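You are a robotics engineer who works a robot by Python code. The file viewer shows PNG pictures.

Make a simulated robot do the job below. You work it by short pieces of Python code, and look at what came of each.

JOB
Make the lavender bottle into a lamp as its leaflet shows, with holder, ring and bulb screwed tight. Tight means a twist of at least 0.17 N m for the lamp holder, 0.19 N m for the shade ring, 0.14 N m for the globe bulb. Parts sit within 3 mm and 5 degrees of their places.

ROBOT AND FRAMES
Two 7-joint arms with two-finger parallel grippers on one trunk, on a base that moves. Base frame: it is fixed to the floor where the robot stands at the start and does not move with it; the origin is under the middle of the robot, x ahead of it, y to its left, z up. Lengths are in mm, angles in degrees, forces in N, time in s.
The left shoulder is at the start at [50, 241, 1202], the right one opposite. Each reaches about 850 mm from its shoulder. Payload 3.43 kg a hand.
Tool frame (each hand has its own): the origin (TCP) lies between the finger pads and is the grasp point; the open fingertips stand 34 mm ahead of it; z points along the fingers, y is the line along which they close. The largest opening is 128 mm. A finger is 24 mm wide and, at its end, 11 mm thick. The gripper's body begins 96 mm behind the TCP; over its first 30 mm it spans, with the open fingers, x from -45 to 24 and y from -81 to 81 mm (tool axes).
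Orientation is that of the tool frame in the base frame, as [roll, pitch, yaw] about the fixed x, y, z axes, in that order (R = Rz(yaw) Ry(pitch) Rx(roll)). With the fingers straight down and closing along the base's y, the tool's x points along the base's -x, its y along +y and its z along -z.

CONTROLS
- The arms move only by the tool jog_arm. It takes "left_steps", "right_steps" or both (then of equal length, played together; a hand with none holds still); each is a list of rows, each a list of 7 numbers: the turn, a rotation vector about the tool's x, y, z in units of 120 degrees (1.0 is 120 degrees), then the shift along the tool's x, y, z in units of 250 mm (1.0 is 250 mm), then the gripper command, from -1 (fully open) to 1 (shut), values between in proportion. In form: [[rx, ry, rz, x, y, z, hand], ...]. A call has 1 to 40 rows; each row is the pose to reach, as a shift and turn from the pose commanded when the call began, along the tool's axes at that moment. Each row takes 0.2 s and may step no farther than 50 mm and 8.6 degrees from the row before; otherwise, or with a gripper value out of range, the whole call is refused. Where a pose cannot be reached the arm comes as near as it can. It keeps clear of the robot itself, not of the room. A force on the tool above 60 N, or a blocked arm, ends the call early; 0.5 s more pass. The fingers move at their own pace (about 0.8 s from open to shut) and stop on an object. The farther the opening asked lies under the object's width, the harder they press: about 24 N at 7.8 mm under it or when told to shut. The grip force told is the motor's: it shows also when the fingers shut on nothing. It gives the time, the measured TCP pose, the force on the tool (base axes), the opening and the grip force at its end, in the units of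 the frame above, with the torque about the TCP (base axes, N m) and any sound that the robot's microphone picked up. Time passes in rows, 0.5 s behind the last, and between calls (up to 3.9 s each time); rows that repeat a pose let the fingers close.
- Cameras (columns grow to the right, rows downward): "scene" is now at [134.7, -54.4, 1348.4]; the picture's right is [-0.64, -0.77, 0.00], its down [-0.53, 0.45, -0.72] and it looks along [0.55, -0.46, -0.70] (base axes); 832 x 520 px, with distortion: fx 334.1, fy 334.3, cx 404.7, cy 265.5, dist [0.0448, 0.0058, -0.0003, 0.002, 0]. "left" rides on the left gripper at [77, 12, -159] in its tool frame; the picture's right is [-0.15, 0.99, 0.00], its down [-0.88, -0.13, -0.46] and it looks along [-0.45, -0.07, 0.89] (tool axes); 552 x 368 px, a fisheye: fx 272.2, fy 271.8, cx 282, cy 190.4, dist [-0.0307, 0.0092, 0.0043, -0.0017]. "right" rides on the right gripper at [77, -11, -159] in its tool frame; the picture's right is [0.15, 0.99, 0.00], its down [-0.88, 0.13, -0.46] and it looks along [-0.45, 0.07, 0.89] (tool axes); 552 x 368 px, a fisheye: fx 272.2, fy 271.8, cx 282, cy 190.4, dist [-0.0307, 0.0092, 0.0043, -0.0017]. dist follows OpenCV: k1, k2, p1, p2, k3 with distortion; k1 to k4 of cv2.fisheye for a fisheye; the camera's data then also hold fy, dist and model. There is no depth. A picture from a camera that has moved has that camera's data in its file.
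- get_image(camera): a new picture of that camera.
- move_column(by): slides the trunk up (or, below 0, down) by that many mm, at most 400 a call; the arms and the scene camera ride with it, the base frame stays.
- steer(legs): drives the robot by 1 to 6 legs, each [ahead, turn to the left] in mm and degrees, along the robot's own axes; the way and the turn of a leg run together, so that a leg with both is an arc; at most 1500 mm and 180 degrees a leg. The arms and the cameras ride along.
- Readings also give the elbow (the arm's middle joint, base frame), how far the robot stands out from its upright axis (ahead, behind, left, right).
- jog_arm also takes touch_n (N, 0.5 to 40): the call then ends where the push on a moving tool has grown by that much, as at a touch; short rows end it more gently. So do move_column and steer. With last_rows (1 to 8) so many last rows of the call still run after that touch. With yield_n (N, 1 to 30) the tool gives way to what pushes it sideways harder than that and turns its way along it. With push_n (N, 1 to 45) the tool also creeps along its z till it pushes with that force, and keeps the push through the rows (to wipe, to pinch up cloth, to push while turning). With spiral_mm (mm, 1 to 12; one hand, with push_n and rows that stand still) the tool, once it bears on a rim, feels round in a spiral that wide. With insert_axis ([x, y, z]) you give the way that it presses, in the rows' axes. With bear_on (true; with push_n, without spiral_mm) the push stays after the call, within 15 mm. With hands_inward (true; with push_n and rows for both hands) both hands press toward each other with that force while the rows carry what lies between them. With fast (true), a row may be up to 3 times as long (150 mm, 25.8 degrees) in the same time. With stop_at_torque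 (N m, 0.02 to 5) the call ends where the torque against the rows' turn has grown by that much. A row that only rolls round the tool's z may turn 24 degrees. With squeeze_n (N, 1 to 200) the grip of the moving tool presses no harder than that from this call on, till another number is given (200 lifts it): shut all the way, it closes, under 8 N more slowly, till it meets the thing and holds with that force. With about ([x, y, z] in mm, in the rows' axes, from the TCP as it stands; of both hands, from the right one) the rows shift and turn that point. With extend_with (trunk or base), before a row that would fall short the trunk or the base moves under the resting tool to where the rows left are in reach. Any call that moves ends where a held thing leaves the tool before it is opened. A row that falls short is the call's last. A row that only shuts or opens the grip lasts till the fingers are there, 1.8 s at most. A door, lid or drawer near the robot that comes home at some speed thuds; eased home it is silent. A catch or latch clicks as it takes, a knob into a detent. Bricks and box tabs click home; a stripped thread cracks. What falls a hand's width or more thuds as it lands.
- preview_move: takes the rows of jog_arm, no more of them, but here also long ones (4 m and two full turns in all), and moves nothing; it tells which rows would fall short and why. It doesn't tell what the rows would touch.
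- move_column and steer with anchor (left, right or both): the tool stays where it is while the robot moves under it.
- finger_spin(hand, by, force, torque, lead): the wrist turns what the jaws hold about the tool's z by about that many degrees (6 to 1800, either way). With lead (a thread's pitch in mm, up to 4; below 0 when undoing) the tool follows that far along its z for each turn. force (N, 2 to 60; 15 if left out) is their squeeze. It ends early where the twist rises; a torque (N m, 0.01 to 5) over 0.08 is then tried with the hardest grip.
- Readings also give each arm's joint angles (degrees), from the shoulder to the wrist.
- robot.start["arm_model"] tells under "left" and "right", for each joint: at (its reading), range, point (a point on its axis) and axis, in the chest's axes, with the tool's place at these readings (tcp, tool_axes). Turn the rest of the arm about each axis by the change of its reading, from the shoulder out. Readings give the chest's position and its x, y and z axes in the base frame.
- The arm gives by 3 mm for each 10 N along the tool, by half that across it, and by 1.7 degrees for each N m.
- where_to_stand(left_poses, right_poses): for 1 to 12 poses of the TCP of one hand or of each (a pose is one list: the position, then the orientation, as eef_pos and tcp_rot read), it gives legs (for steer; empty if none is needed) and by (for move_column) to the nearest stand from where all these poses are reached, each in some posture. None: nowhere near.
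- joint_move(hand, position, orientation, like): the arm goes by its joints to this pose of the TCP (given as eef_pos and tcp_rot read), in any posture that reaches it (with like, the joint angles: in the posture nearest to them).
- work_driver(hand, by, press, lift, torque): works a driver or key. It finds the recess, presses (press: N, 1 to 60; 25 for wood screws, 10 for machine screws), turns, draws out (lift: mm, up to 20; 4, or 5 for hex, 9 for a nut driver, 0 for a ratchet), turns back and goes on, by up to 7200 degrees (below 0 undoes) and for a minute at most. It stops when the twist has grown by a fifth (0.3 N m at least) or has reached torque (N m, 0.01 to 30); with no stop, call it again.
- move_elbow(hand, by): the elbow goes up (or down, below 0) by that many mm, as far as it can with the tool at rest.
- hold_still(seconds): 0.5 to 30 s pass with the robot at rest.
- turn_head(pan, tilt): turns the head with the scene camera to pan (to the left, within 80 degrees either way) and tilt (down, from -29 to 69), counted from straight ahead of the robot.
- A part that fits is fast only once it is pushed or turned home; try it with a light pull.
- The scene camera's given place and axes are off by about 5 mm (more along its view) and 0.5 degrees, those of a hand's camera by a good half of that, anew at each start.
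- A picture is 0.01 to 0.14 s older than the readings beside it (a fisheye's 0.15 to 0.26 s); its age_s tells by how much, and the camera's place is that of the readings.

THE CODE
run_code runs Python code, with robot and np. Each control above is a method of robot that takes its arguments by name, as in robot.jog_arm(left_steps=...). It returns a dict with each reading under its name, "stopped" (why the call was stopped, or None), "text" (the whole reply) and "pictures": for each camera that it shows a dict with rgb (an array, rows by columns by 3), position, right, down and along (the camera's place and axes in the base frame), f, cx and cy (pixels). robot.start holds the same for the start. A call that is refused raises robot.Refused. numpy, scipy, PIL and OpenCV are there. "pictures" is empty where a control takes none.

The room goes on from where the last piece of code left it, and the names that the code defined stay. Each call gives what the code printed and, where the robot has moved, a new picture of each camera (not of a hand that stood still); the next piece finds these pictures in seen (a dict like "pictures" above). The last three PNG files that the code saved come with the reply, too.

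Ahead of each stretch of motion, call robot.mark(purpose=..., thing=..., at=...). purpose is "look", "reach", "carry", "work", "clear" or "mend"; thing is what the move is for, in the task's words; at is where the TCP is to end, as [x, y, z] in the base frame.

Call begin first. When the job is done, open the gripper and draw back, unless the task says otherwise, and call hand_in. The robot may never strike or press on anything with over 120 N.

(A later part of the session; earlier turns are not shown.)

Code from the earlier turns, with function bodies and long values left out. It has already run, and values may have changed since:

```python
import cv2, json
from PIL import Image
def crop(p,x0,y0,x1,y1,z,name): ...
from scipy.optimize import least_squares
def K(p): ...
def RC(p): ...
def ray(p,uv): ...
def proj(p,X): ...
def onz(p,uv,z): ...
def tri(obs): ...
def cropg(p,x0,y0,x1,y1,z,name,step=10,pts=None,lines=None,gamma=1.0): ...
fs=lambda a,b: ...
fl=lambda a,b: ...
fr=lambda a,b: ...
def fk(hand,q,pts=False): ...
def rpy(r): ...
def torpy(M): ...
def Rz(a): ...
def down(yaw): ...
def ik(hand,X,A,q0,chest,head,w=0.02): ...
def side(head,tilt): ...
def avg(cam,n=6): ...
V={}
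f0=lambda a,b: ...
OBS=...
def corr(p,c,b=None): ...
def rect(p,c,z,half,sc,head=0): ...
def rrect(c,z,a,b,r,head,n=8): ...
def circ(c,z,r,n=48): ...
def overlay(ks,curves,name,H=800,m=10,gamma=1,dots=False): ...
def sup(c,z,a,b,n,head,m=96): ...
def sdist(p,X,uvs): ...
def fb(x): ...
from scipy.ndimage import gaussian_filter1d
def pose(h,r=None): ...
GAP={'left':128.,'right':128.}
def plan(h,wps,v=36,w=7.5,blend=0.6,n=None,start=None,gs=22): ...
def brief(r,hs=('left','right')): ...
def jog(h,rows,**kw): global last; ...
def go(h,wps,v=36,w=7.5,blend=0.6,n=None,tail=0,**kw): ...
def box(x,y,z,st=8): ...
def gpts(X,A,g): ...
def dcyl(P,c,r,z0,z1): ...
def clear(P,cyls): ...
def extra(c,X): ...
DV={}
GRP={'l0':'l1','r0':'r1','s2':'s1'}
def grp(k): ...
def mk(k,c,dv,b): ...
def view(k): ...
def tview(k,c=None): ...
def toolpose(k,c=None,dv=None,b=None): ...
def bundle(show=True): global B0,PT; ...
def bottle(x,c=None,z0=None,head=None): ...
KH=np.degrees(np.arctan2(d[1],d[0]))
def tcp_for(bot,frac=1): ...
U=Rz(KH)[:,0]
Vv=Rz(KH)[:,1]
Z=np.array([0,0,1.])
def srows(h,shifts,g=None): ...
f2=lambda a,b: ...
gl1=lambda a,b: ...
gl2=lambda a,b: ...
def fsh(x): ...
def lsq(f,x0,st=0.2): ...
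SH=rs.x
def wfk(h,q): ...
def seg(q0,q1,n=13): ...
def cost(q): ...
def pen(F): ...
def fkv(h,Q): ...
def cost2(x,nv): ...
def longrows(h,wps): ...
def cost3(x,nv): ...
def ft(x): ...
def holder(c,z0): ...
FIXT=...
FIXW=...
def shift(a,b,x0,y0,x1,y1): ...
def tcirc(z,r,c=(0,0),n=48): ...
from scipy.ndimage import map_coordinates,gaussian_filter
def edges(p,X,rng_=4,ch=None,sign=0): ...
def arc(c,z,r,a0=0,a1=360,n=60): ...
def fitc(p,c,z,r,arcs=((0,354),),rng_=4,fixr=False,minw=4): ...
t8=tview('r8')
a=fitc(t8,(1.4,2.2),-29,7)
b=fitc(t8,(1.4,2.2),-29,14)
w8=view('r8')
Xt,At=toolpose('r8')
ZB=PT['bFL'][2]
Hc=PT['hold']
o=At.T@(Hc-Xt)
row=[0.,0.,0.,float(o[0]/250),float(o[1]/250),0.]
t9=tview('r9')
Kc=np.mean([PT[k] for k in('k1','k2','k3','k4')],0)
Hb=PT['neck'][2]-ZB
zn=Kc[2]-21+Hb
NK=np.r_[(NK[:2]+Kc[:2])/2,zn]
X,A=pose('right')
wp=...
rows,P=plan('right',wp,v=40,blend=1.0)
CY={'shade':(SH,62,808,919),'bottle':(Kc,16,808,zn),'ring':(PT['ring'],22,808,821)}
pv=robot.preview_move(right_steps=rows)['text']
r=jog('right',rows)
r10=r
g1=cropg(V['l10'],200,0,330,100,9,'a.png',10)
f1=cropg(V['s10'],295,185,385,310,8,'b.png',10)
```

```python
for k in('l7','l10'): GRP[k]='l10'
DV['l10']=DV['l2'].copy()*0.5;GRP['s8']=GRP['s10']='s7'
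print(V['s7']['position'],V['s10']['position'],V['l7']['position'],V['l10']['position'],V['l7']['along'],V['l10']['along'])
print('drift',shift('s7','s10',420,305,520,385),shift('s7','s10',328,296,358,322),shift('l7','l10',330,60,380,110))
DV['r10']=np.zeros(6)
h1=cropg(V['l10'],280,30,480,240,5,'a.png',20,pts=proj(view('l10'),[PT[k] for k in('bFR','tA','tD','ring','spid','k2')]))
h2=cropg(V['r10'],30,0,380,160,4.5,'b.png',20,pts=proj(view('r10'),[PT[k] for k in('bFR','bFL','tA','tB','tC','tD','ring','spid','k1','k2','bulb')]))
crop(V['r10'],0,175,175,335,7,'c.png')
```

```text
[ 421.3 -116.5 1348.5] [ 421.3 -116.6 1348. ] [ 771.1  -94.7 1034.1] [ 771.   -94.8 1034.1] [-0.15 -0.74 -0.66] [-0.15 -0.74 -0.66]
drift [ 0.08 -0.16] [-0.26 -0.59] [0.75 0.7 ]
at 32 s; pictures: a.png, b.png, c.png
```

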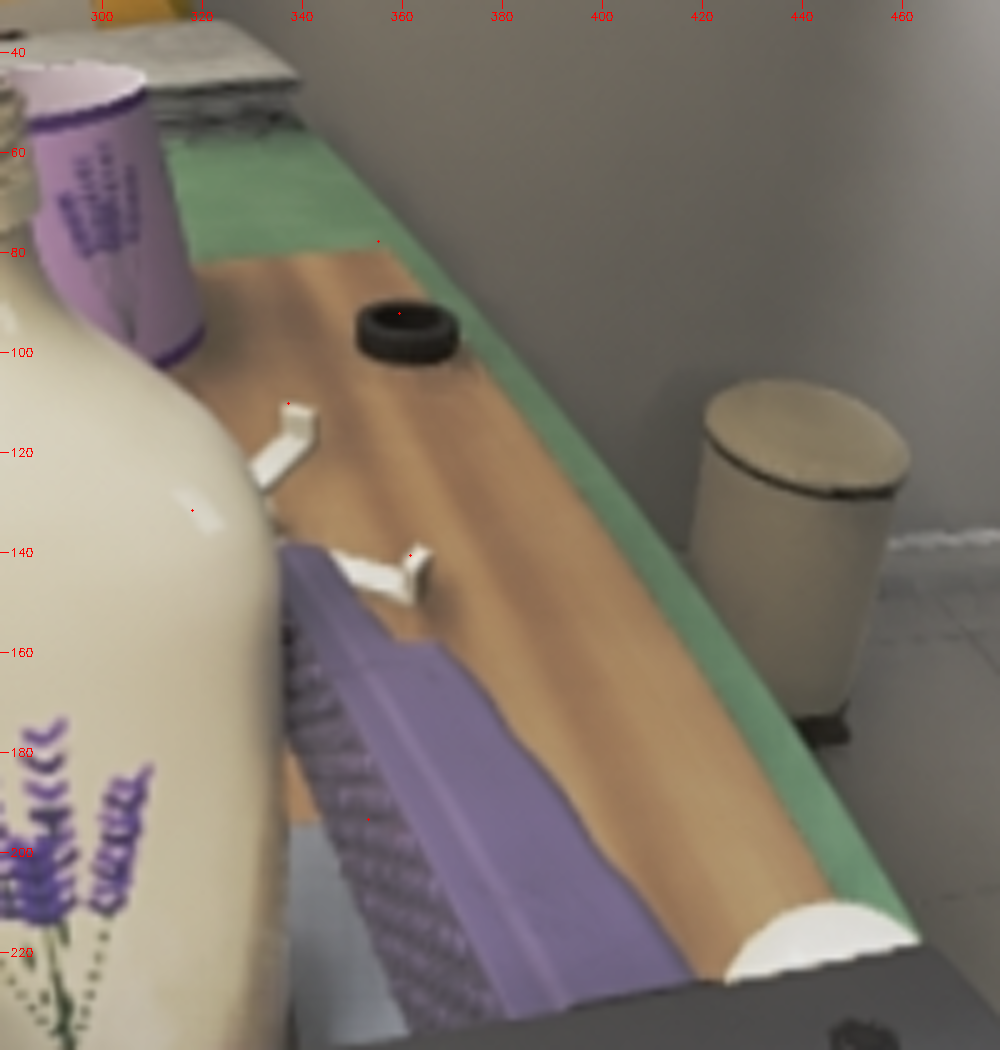

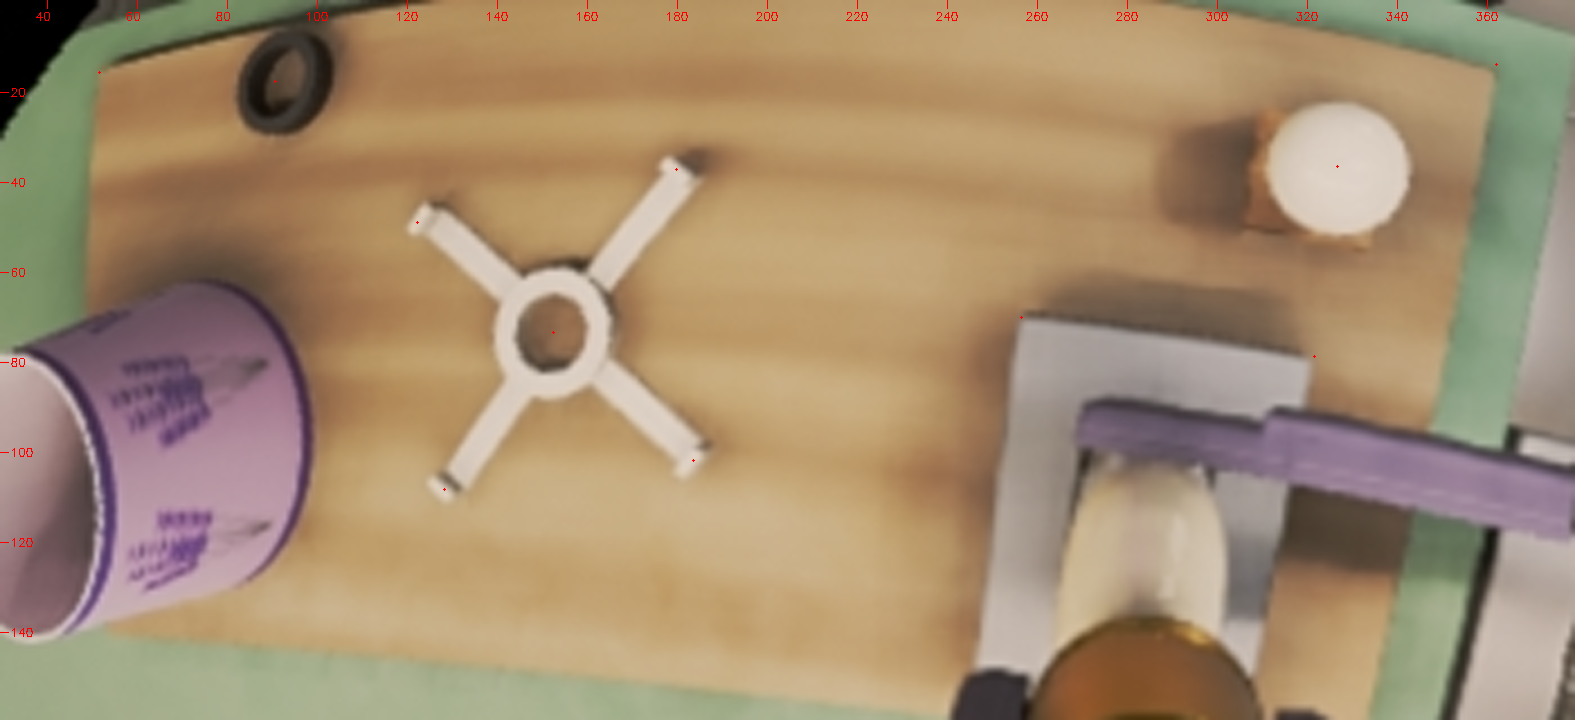

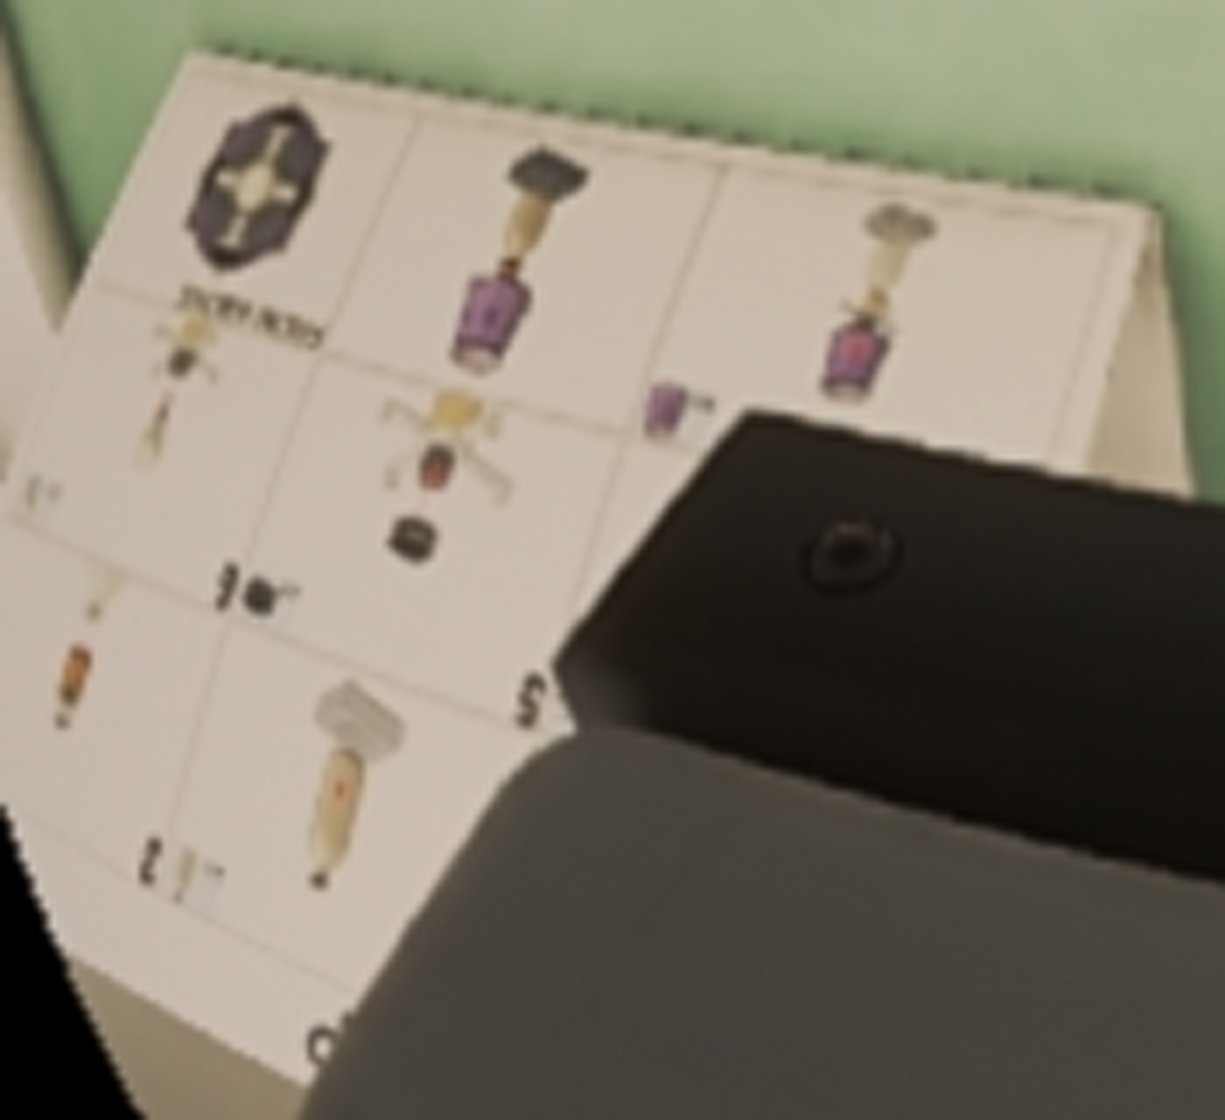

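```python
for n_,uv in {'bFR':h1(387,248),'ring':h1(407,320),'tD':h1(299,408),'tA':h1(418,556)}.items(): OBS[n_]['l10']=uv
for n_,uv in {'bFR':h2(99,71),'bFL':h2(1495,70),'ring':h2(281,84),'bulb':h2(1339,168),'k2':h2(1021,318),'k1':h2(1313,358),'tA':h2(675,169),'tB':h2(690,462),'tC':h2(441,490),'tD':h2(419,219),'spid':h2(552,332),'sprig':h2(270,364)}.items(): OBS[n_]['r10']=uv
c_=fitc(view('s7'),NK,zn,8.3,rng_=2);OBS['NK']={'s7':proj(view('s7'),[c_[0],c_[1],zn]),'l10':g1(546,455)}
X10,A10=pose('right',r10)
c_=fitc(view('s10'),onz(view('s10'),f1(288,392),X10[2]+30.8),X10[2]+30.8,7.1,rng_=2);uvH=proj(view('s10'),[c_[0],c_[1],X10[2]+30.8])
FIXW.append(('s7','r10',[-0.4,0,-30.8],uvH));FIXW.append(FIXW[-1])
bundle(False);Xt,At=toolpose('r10');NK=PT['NK'];print('tool',Xt,torpy(At),'neck',NK)
def az(p,uv): d=ray(p,uv);return np.arctan2(d[...,1],d[...,0])
def sidefit(p,pairs,rad=None,ref=None):
    for a,b in pairs:
        a1,a2=az(p,a),az(p,b);m=(a1+a2)/2;dist=np.linalg.norm((ref-p['position'])[:2]);X=p['position'][:2]+dist*np.array([np.cos(m),np.sin(m)])
        d=(ray(p,a)[2]/np.linalg.norm(ray(p,a)[:2])+ray(p,b)[2]/np.linalg.norm(ray(p,b)[:2]))/2
        print('  du %.2f dv %.2f r %.2f z %.1f'%((X-ref[:2])@U[:2],(X-ref[:2])@Vv[:2],dist*np.sin(abs(a1-a2)/2),p['position'][2]+d*dist*np.cos((a1-a2)/2)))
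pl=view('l10')
print('neck');sidefit(pl,[(g1(331,515),g1(768,452)),(g1(362,650),g1(785,585)),(g1(374,710),g1(794,645)),(g1(417,765),g1(782,710))],ref=NK)
print('holder');sidefit(pl,[(g1(163,50),g1(874,0)),(g1(190,200),g1(884,100)),(g1(215,315),g1(895,215))],ref=NK)
ps=view('s7');sidefit(ps,[(OBS['NK']['s7'],)*2,(uvH,)*2],ref=NK)
bot=Xt+At@[-0.4,0,50];print('bottom by right cam',(bot-NK)@U,(bot-NK)@Vv,(bot-NK)[2])
overlay(['l10','s10','r10'],[circ(bot,bot[2],21),circ(NK,NK[2],13),circ(NK,NK[2],8.3),circ(NK,NK[2]-17,13.8),rrect(NK,NK[2]-57,37,18.5,17,KH)],'a.png',H=600,dots=True)
```

```text
{'s': array([ 2.43,  0.97,  1.76,  0.29,  0.44, -0.38]), 'l': array([-0.4 ,  3.25,  0.82, -0.39,  0.15, -0.13]), 'r': array([-2.65, -0.23,  0.16,  0.12,  0.1 ,  0.07])} [ 1.67  0.01 -0.07] {'l1': array([ 0.16,  0.29,  1.22,  0.2 ,  0.06, -0.32]), 'l2': array([-0.15, -1.6 , -0.51, -0.82,  0.47,  0.16]), 'r1': array([ 1.12,  0.06, -0.83, -0.01, -0.05, -0.05]), 's0': array([ 0.43,  0.53, -0.79,  0.07,  0.09, -0.05]), 's1': array([-0.27,  0.19,  0.55,  0.06,  0.07, -0.  ]), 'l3': array([ 0.01, -0.79, -0.26, -0.62,  0.33,  0.13]), 'l4': array([ 0.01, -0.79, -0.26, -0.62,  0.33,  0.13]), 'l5': array([ 0.01, -0.79, -0.26, -0.62,  0.33,  0.13]), 'l6': array([ 0.01, -0.79, -0.26, -0.62,  0.33,  0.13]), 'r7': array([ 0.16,  0.96, -0.24,  0.12,  0.18,  0.32]), 's7': array([ 0.17, -0.6 ,  0.3 , -0.02, -0.  , -0.08]), 'r8': array([-1.06, -0.15,  0.45, -0.24,  0.03, -0.11]), 'l10': array([ 0.87,  1.31,  1.03,  0.05, -0.14, -0.04]), 'r10': array([ 0.15,  0.64, -0.11,  0.1 ,  0.02, -0.08])} cost 66.03660395728008 fix [-0.51 -0.28 -0.92  0.3  -0.27 -0.35 -0.09 -0.37 -0.26 -0.12 -0.26 -0.12 -0.26 -0.12 -0.51  0.1  -1.11  0.39 -0.27 -0.31 -1.02 -0.72 -0.    0.02 -0.    0.02]
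tool [ 738.07 -239.57 1057.2 ] [-179.95    0.23  162.61] neck [ 739.32 -240.4   998.95]
neck
  du 0.13 dv 0.01 r 13.35 z 997.6
  du 0.17 dv 0.01 r 13.23 z 988.6
  du 0.20 dv 0.02 r 13.27 z 984.5
  du -0.07 dv -0.01 r 11.66 z 980.1
holder
  du -2.96 dv -0.22 r 20.21 z 1027.3
  du -2.68 dv -0.20 r 20.26 z 1019.3
  du -2.53 dv -0.19 r 20.13 z 1012.0
  du 0.00 dv 0.02 r 0.00 z 998.3
  du 0.02 dv 0.38 r 0.00 z 1087.1
bottom by right cam -0.8351946952664282 0.3844642598949274 8.251807910171806
at 32 s; pictures: a.png
```

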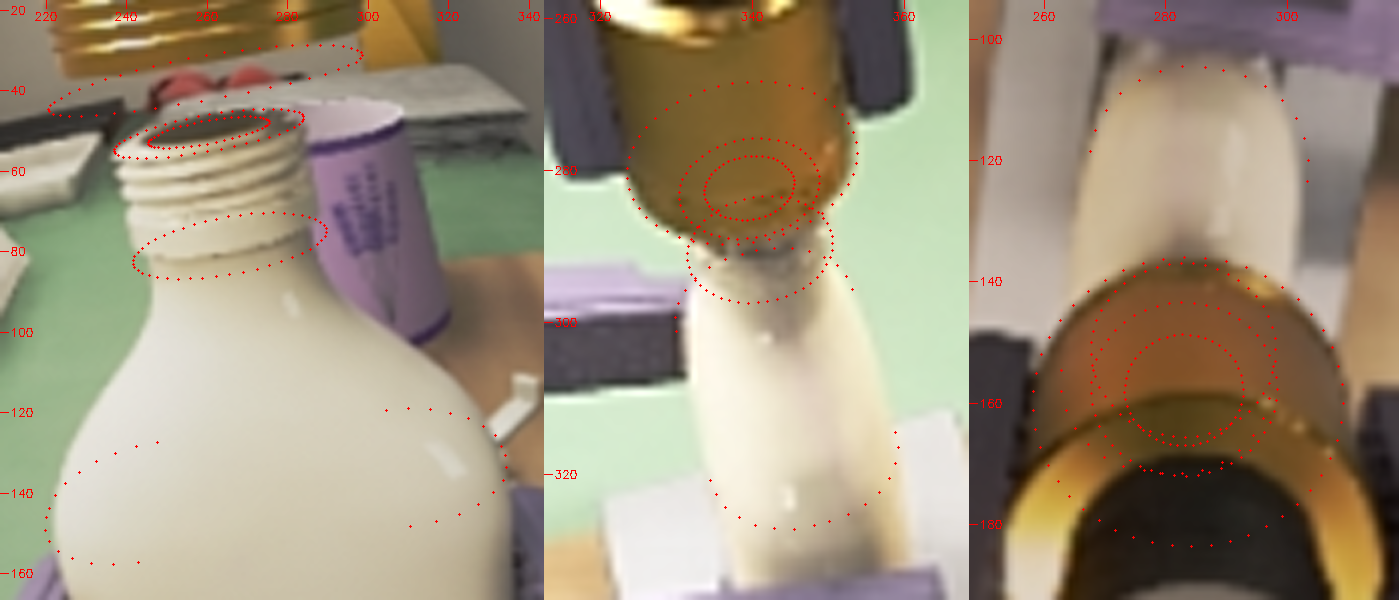

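```python
off=2.7*U-0.4*Vv
sh=[off*0.5-Z*1.5,off-Z*4,off-Z*7]+[off-Z*d for d in np.arange(9,28,1.4)]
r=jog('right',srows('right',sh),touch_n=4);r11=r
for c in ('scene','left','right'): V[c[0]+'11']=avg(c,6)
GRP['l11']='l10';GRP['s11']='s7'
g1=cropg(V['l11'],200,0,330,100,9,'a.png',10);f1=cropg(V['s11'],295,195,385,320,7,'b.png',10)
t=tview('r11');print(fitc(t,(0,0),-30.8,7),fitc(t,(0,0),-30.8,14))
```

```text
t 34.2 stopped: stopped in row 8 (right hand): the force on the tool changed by as much as was asked; the commanded pose now lies on the row's line, as far along as the tool got ["right joints allow a turn about the tool's z of: [290.0, -50.0]", "stopped in row 8 (right hand): the force on the tool changed by as much as was asked; the commanded pose now lies on the row's line, as far along as the tool got"]
  left [742.9, -224.5, 918.7] [-178.9, -75.5, -107.7] F [-0.2, 0.1, 1.5] M [-0.04, -0.08, -0.03] gap 73.8 24.1 q [52.0, 33.2, -73.0, 80.9, -40.6, 42.3, -89.3]
  right [740.1, -239.4, 1048.9] [179.9, 0.2, 162.6] F [1.0, -0.3, -0.2] M [0.02, -0.04, -0.02] gap 39.5 23.9 q [96.5, 16.0, -83.9, 80.9, -85.1, 98.5, -114.9]
  chest [285.8, -46.4, 1201.2]
[-0.55  0.14  7.16  0.06] [-0.4   0.12 13.98  0.07]
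at 34 s; pictures: scene, right, a.png, b.png
```

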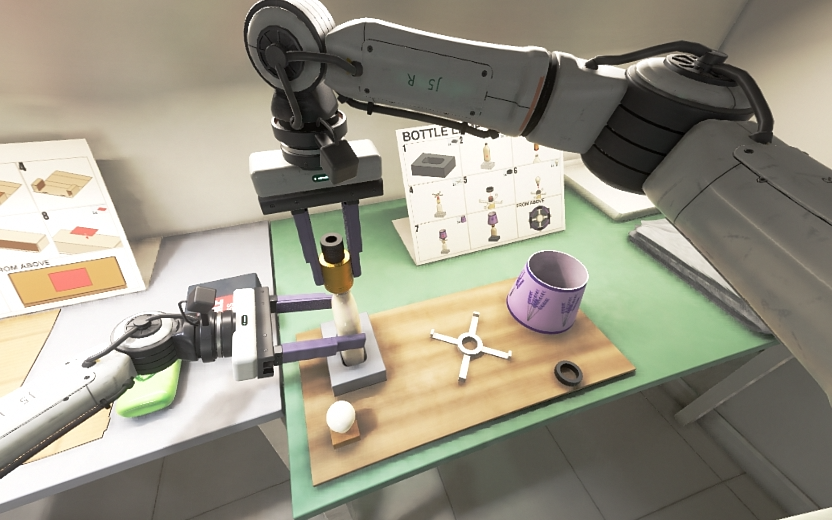

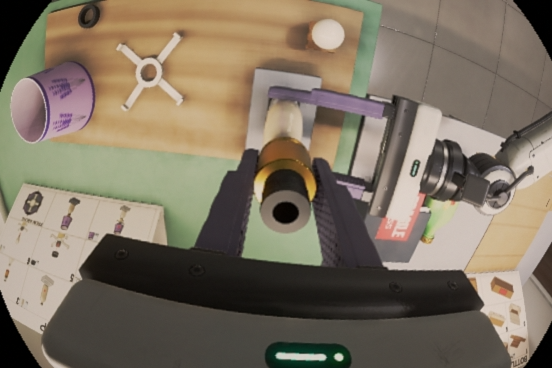

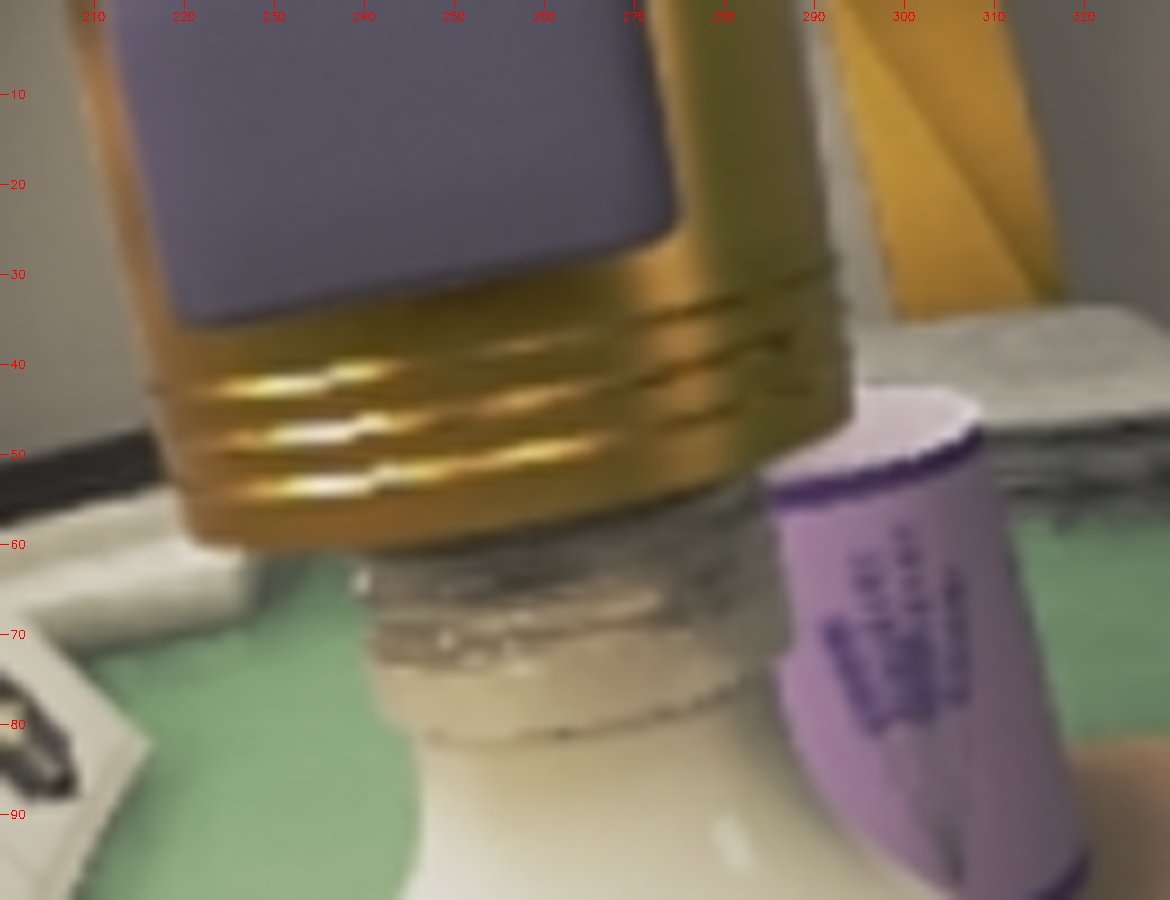

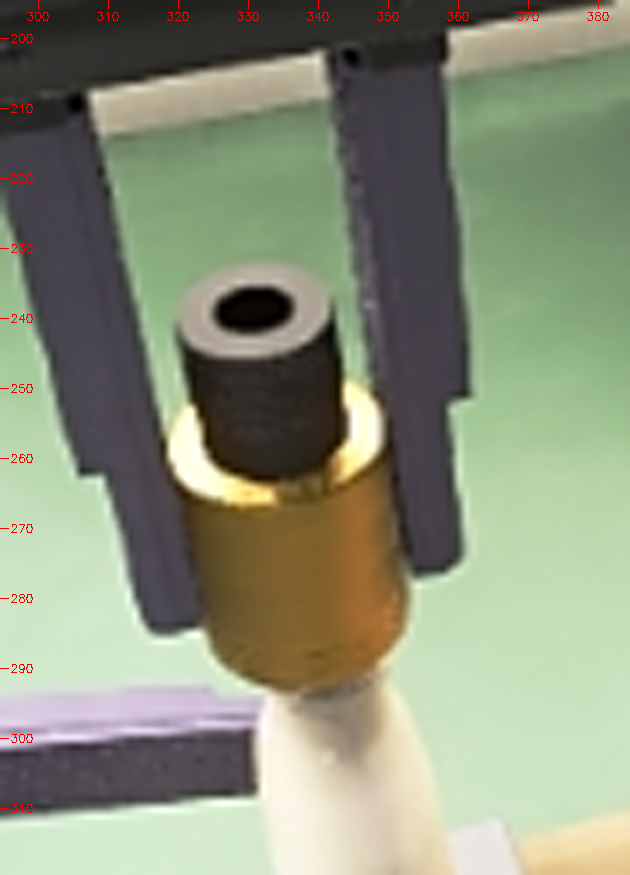

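```python
def fixed(k,ref):
    p=dict(view(ref));p['rgb']=V[k]['rgb'];return p
def siderect(p,c,w=40,z0=-30,z1=35,sc=12):
    d=np.r_[(c-p['position'])[:2],0];d/=np.linalg.norm(d);e=np.cross(d,Z)
    a=(np.arange(int(2*w*sc))+.5)/sc-w;b=z1-(np.arange(int((z1-z0)*sc))+.5)/sc;A,B=np.meshgrid(a,b)
    uv=proj(p,c+A.reshape(-1,1)*e+B.reshape(-1,1)*Z).astype(np.float32).reshape(*A.shape,2)
    im=cv2.remap(p['rgb'],uv[...,0],uv[...,1],cv2.INTER_CUBIC)
    for i in range(-int(w//5),int(w//5)+1):
        for j in range(int(np.ceil(z0/5)),int(z1//5)+1): cv2.circle(im,(int((w+5*i)*sc),int((z1-5*j)*sc)),2 if(i==0 and j%2==0) else 1,(0,255,255) if j==0 else (255,0,0),-1)
    return im
Image.fromarray(np.hstack([siderect(fixed(k,'l10'),NK,28) for k in('l10','l11')])).save('a.png')
Image.fromarray(np.hstack([siderect(fixed(k,'s7'),NK,35,-60,115,6) for k in('s7','s10','s11')])).save('b.png')
print(shift('l10','l11',330,60,380,110),shift('s10','s11',420,305,520,385))
sidefit(pl,[(g1(72,50),g1(800,0)),(g1(130,310),g1(827,210)),(g1(182,520),g1(853,400))],ref=NK)
c_=fitc(fixed('s11','s7'),onz(ps,f1(253,309),1076),1076,7.1,rng_=2);sidefit(ps,[(proj(ps,[c_[0],c_[1],1076]),)*2],ref=NK)
```

```text
[-0.05 -0.27] [-0.05 -0.03]
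  du 1.66 dv 0.15 r 20.64 z 1028.2
  du 1.82 dv 0.16 r 20.57 z 1013.2
  du 1.77 dv 0.16 r 20.49 z 1000.1
  du 0.08 dv 1.31 r 0.00 z 1079.1
at 34 s; pictures: a.png, b.png
```

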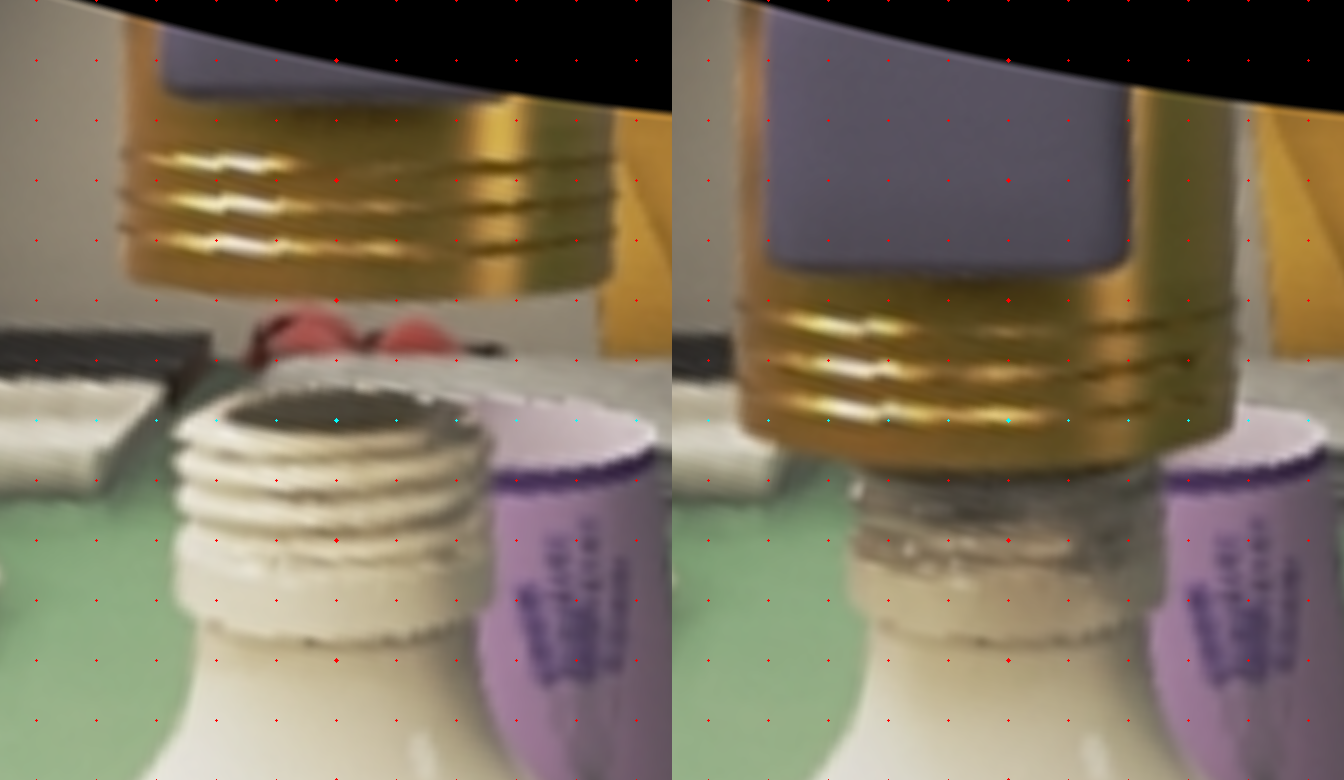

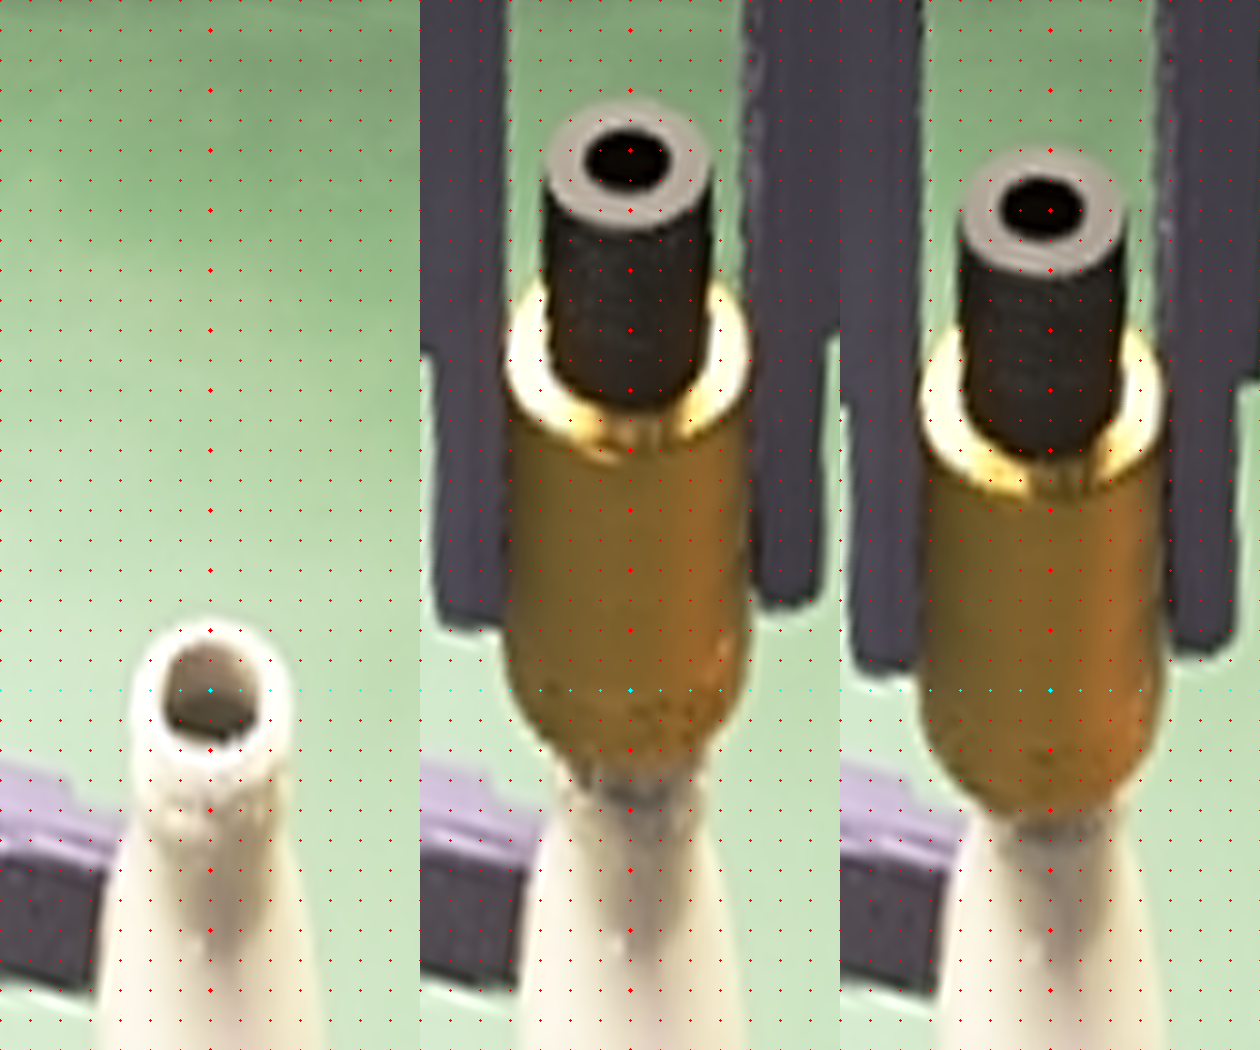

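```python
off=-1.8*U-1.3*Vv
sh=[off*0.5+Z*0.5,off+Z*0.5]+[off-Z*d for d in np.arange(0.5,9,1.0)]
r=jog('right',srows('right',sh),touch_n=5);r12=r
def shots(i,cs=('scene','left','right'),n=6):
    for c in cs: V[c[0]+str(i)]=avg(c,n)
def look(i,j=None,w=28,z0=-30,z1=35,sc=12,hz=(-60,115),hw=35,hs=6):
    ks=[i] if j is None else [j,i]
    Image.fromarray(np.hstack([siderect(fixed('l%d'%k,'l10'),NK,w,z0,z1,sc) for k in ks])).save('a.png')
    Image.fromarray(np.hstack([siderect(fixed('s%d'%k,'s7'),NK,hw,*hz,hs) for k in ks])).save('b.png')
shots(12);look(12,11)
```

```text
t 36.6 stopped: None ["right joints allow a turn about the tool's z of: [290.0, -50.0]"]
  left [743.4, -224.6, 918.7] [-178.9, -75.5, -107.7] F [0.6, -0.1, 0.1] M [0.02, -0.08, -0.04] gap 73.8 24.0 q [52.1, 33.2, -73.1, 80.8, -40.6, 42.3, -89.3]
  right [739.1, -240.6, 1040.5] [179.9, 0.1, 162.6] F [0.0, -0.1, -1.3] M [-0.1, 0.09, 0.07] gap 39.6 23.9 q [95.7, 16.5, -84.3, 81.7, -85.5, 97.9, -114.8]
  chest [285.9, -46.4, 1201.2]
at 37 s; pictures: scene, right, a.png, b.png
```

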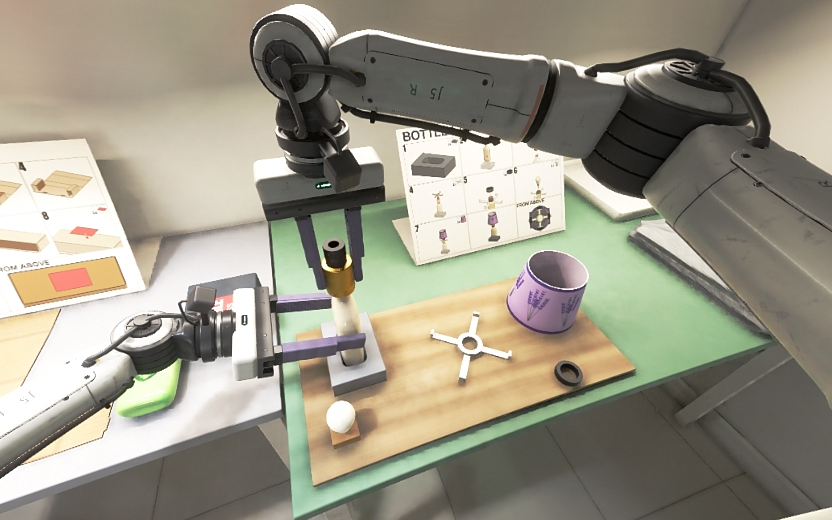

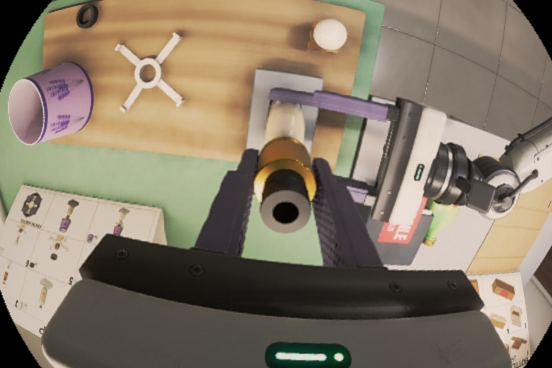

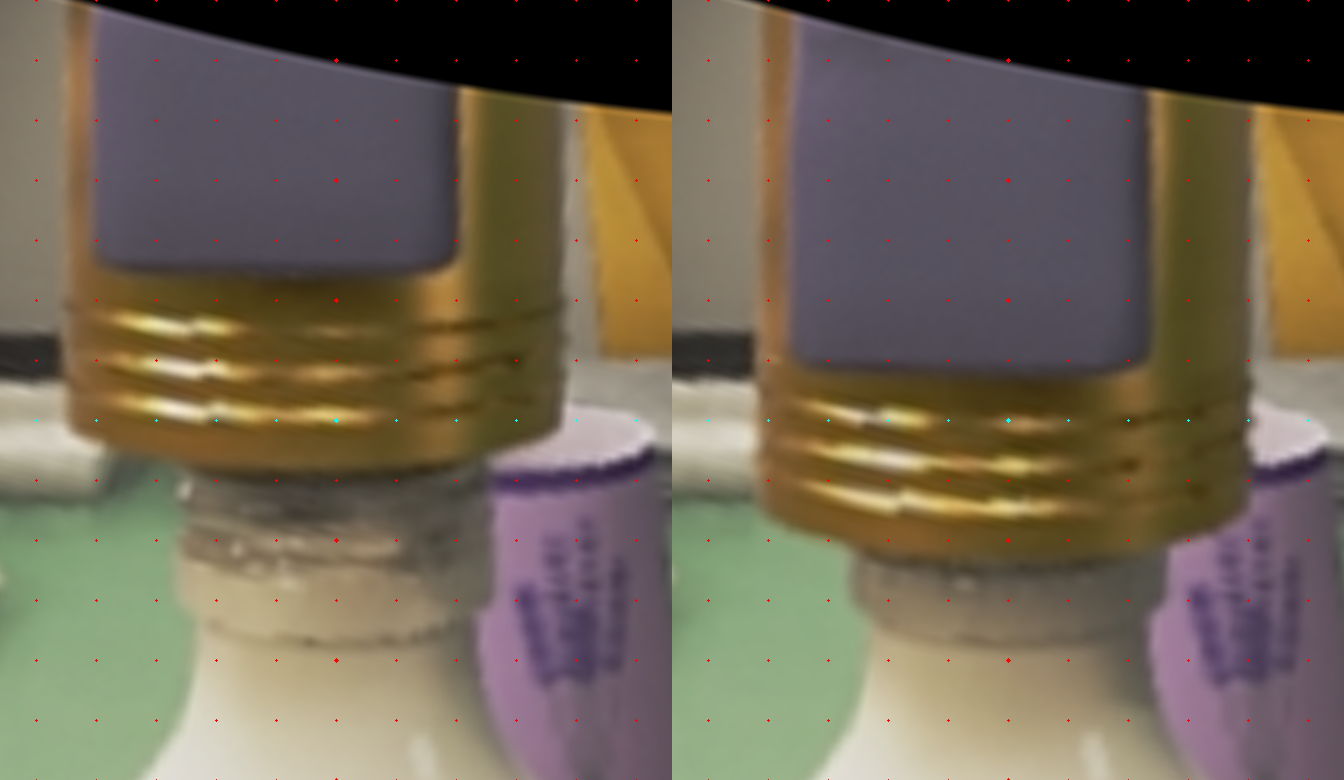

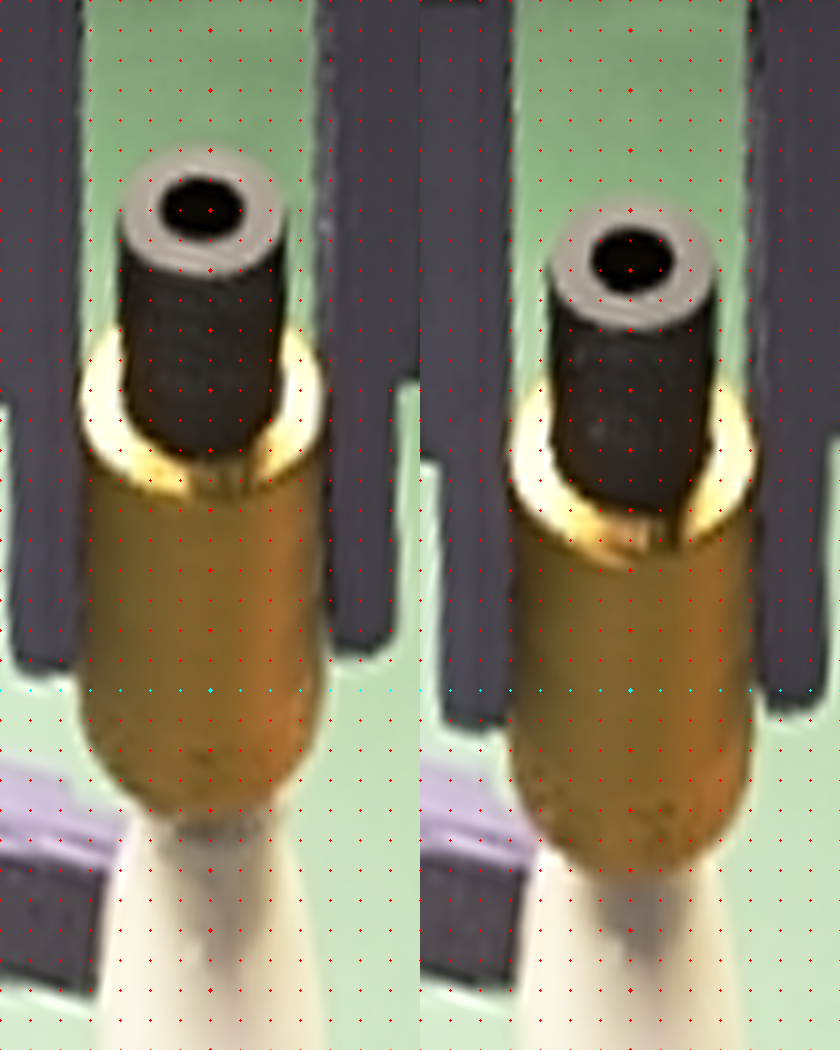

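```python
robot.mark(purpose="work",thing="lamp holder",at=list(map(float,pose('right')[0]-Z*4)))
def trows(angs,g=1.0,dz=None): return [[0.,0.,float(a/120),0.,0.,0. if dz is None else float(dz[i]/250),float(g)] for i,a in enumerate(angs)]
r=jog('right',trows([0,0,4]+list(range(10,271,10))),push_n=4,squeeze_n=12,stop_at_torque=0.15);r13=r
shots(13);look(13,12)
t=tview('r13');print(fitc(t,(0,0),-30.8,7),fitc(t,(0,0),-30.8,14))
```

```text
t 43.1 stopped: None ["right joints allow a turn about the tool's z of: [20.0, -320.0]"]
  left [743.0, -224.7, 918.7] [-177.9, -75.5, -108.6] F [0.6, 1.0, -0.8] M [0.07, -0.19, 0.01] gap 73.8 24.2 q [52.1, 33.2, -73.2, 80.9, -40.8, 42.2, -89.3]
  right [738.5, -240.3, 1038.2] [-179.9, 0.1, -107.3] F [-1.4, -0.3, 2.9] M [-0.04, 0.25, 0.02] gap 40.2 12.6 q [100.1, 16.8, -90.9, 82.1, -80.7, 93.2, 155.0]
  chest [285.6, -46.3, 1201.3]
[-0.37  0.17  7.18  0.06] [-1.34 -0.05 14.95  0.64]
at 43 s; pictures: scene, right, a.png, b.png
```

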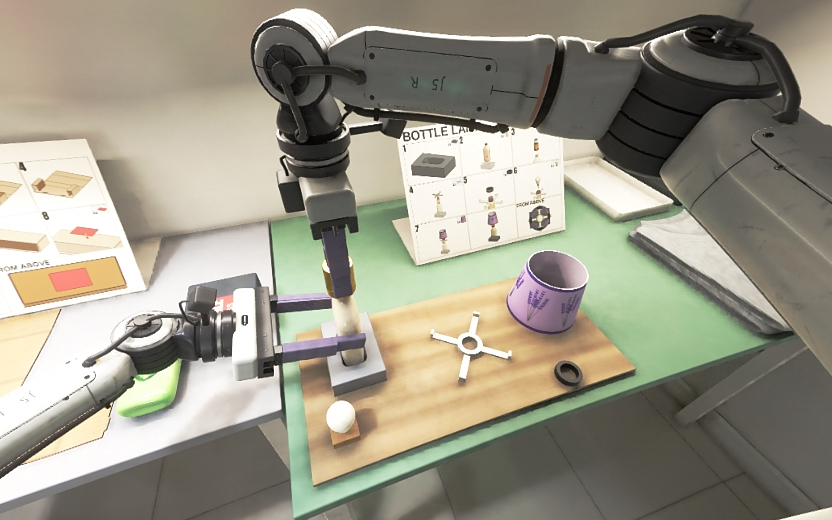

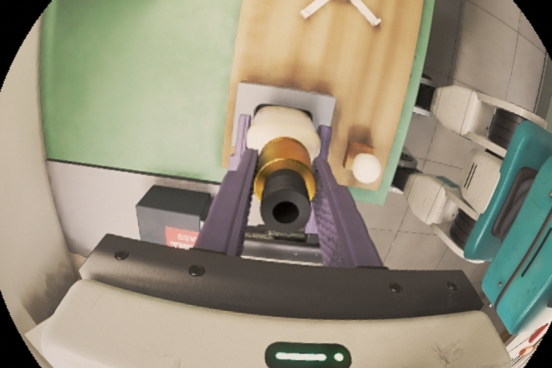

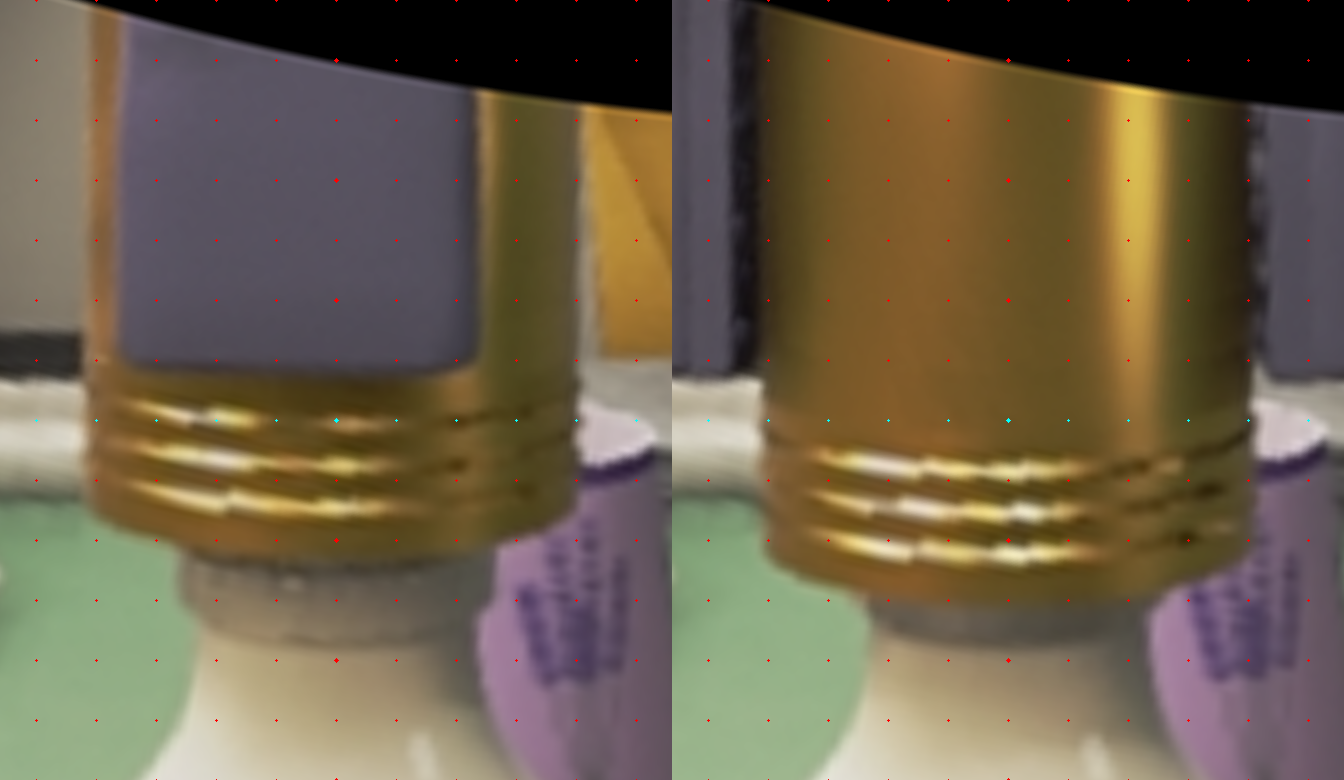

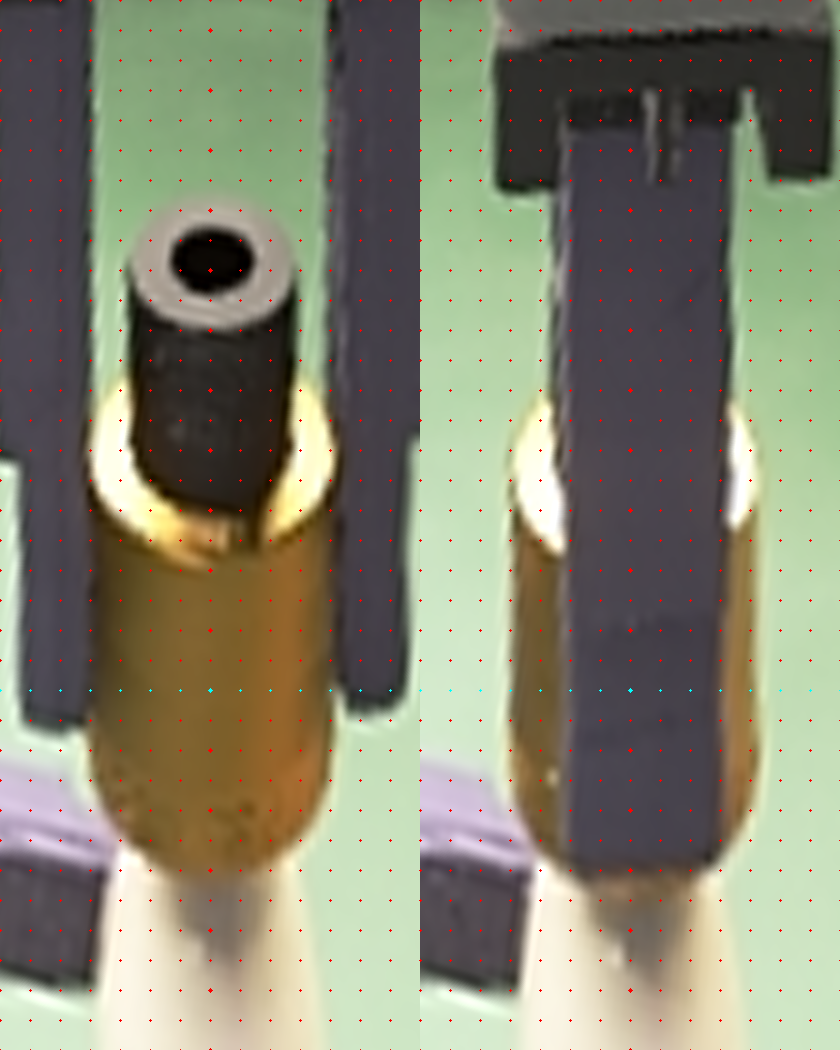

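```python
r=robot.finger_spin(hand='right',by=900,force=14,torque=0.26,lead=3.0);last=r;r14=r;brief(r);GAP['right']=r['right_finger_gap']
shots(14);look(14,13)
```

```text
t 64.0 stopped: the twist at the wrist rose to the torque asked for ['left_mean force: [0.73, -0.74, -0.23]', 'right_mean force: [-0.13, 0.08, 0.04]', 'fingers rolled: 259.0', 'strokes: 4']
  left [743.3, -224.8, 918.6] [-178.6, -75.6, -108.1] F [1.5, -0.8, -0.9] M [-0.09, -0.14, -0.01] gap 73.8 23.6 q [52.0, 33.2, -73.0, 80.8, -40.6, 42.3, -89.5]
  right [739.2, -240.8, 1036.0] [179.6, -0.3, 47.3] F [0.2, -0.1, 0.3] M [0.03, 0.0, 0.0] gap 61.0 0.1 q [94.5, 16.7, -83.5, 82.6, -87.0, 98.0, 1.1]
  chest [286.0, -46.5, 1201.3]
at 64 s; pictures: scene, right, a.png, b.png
```

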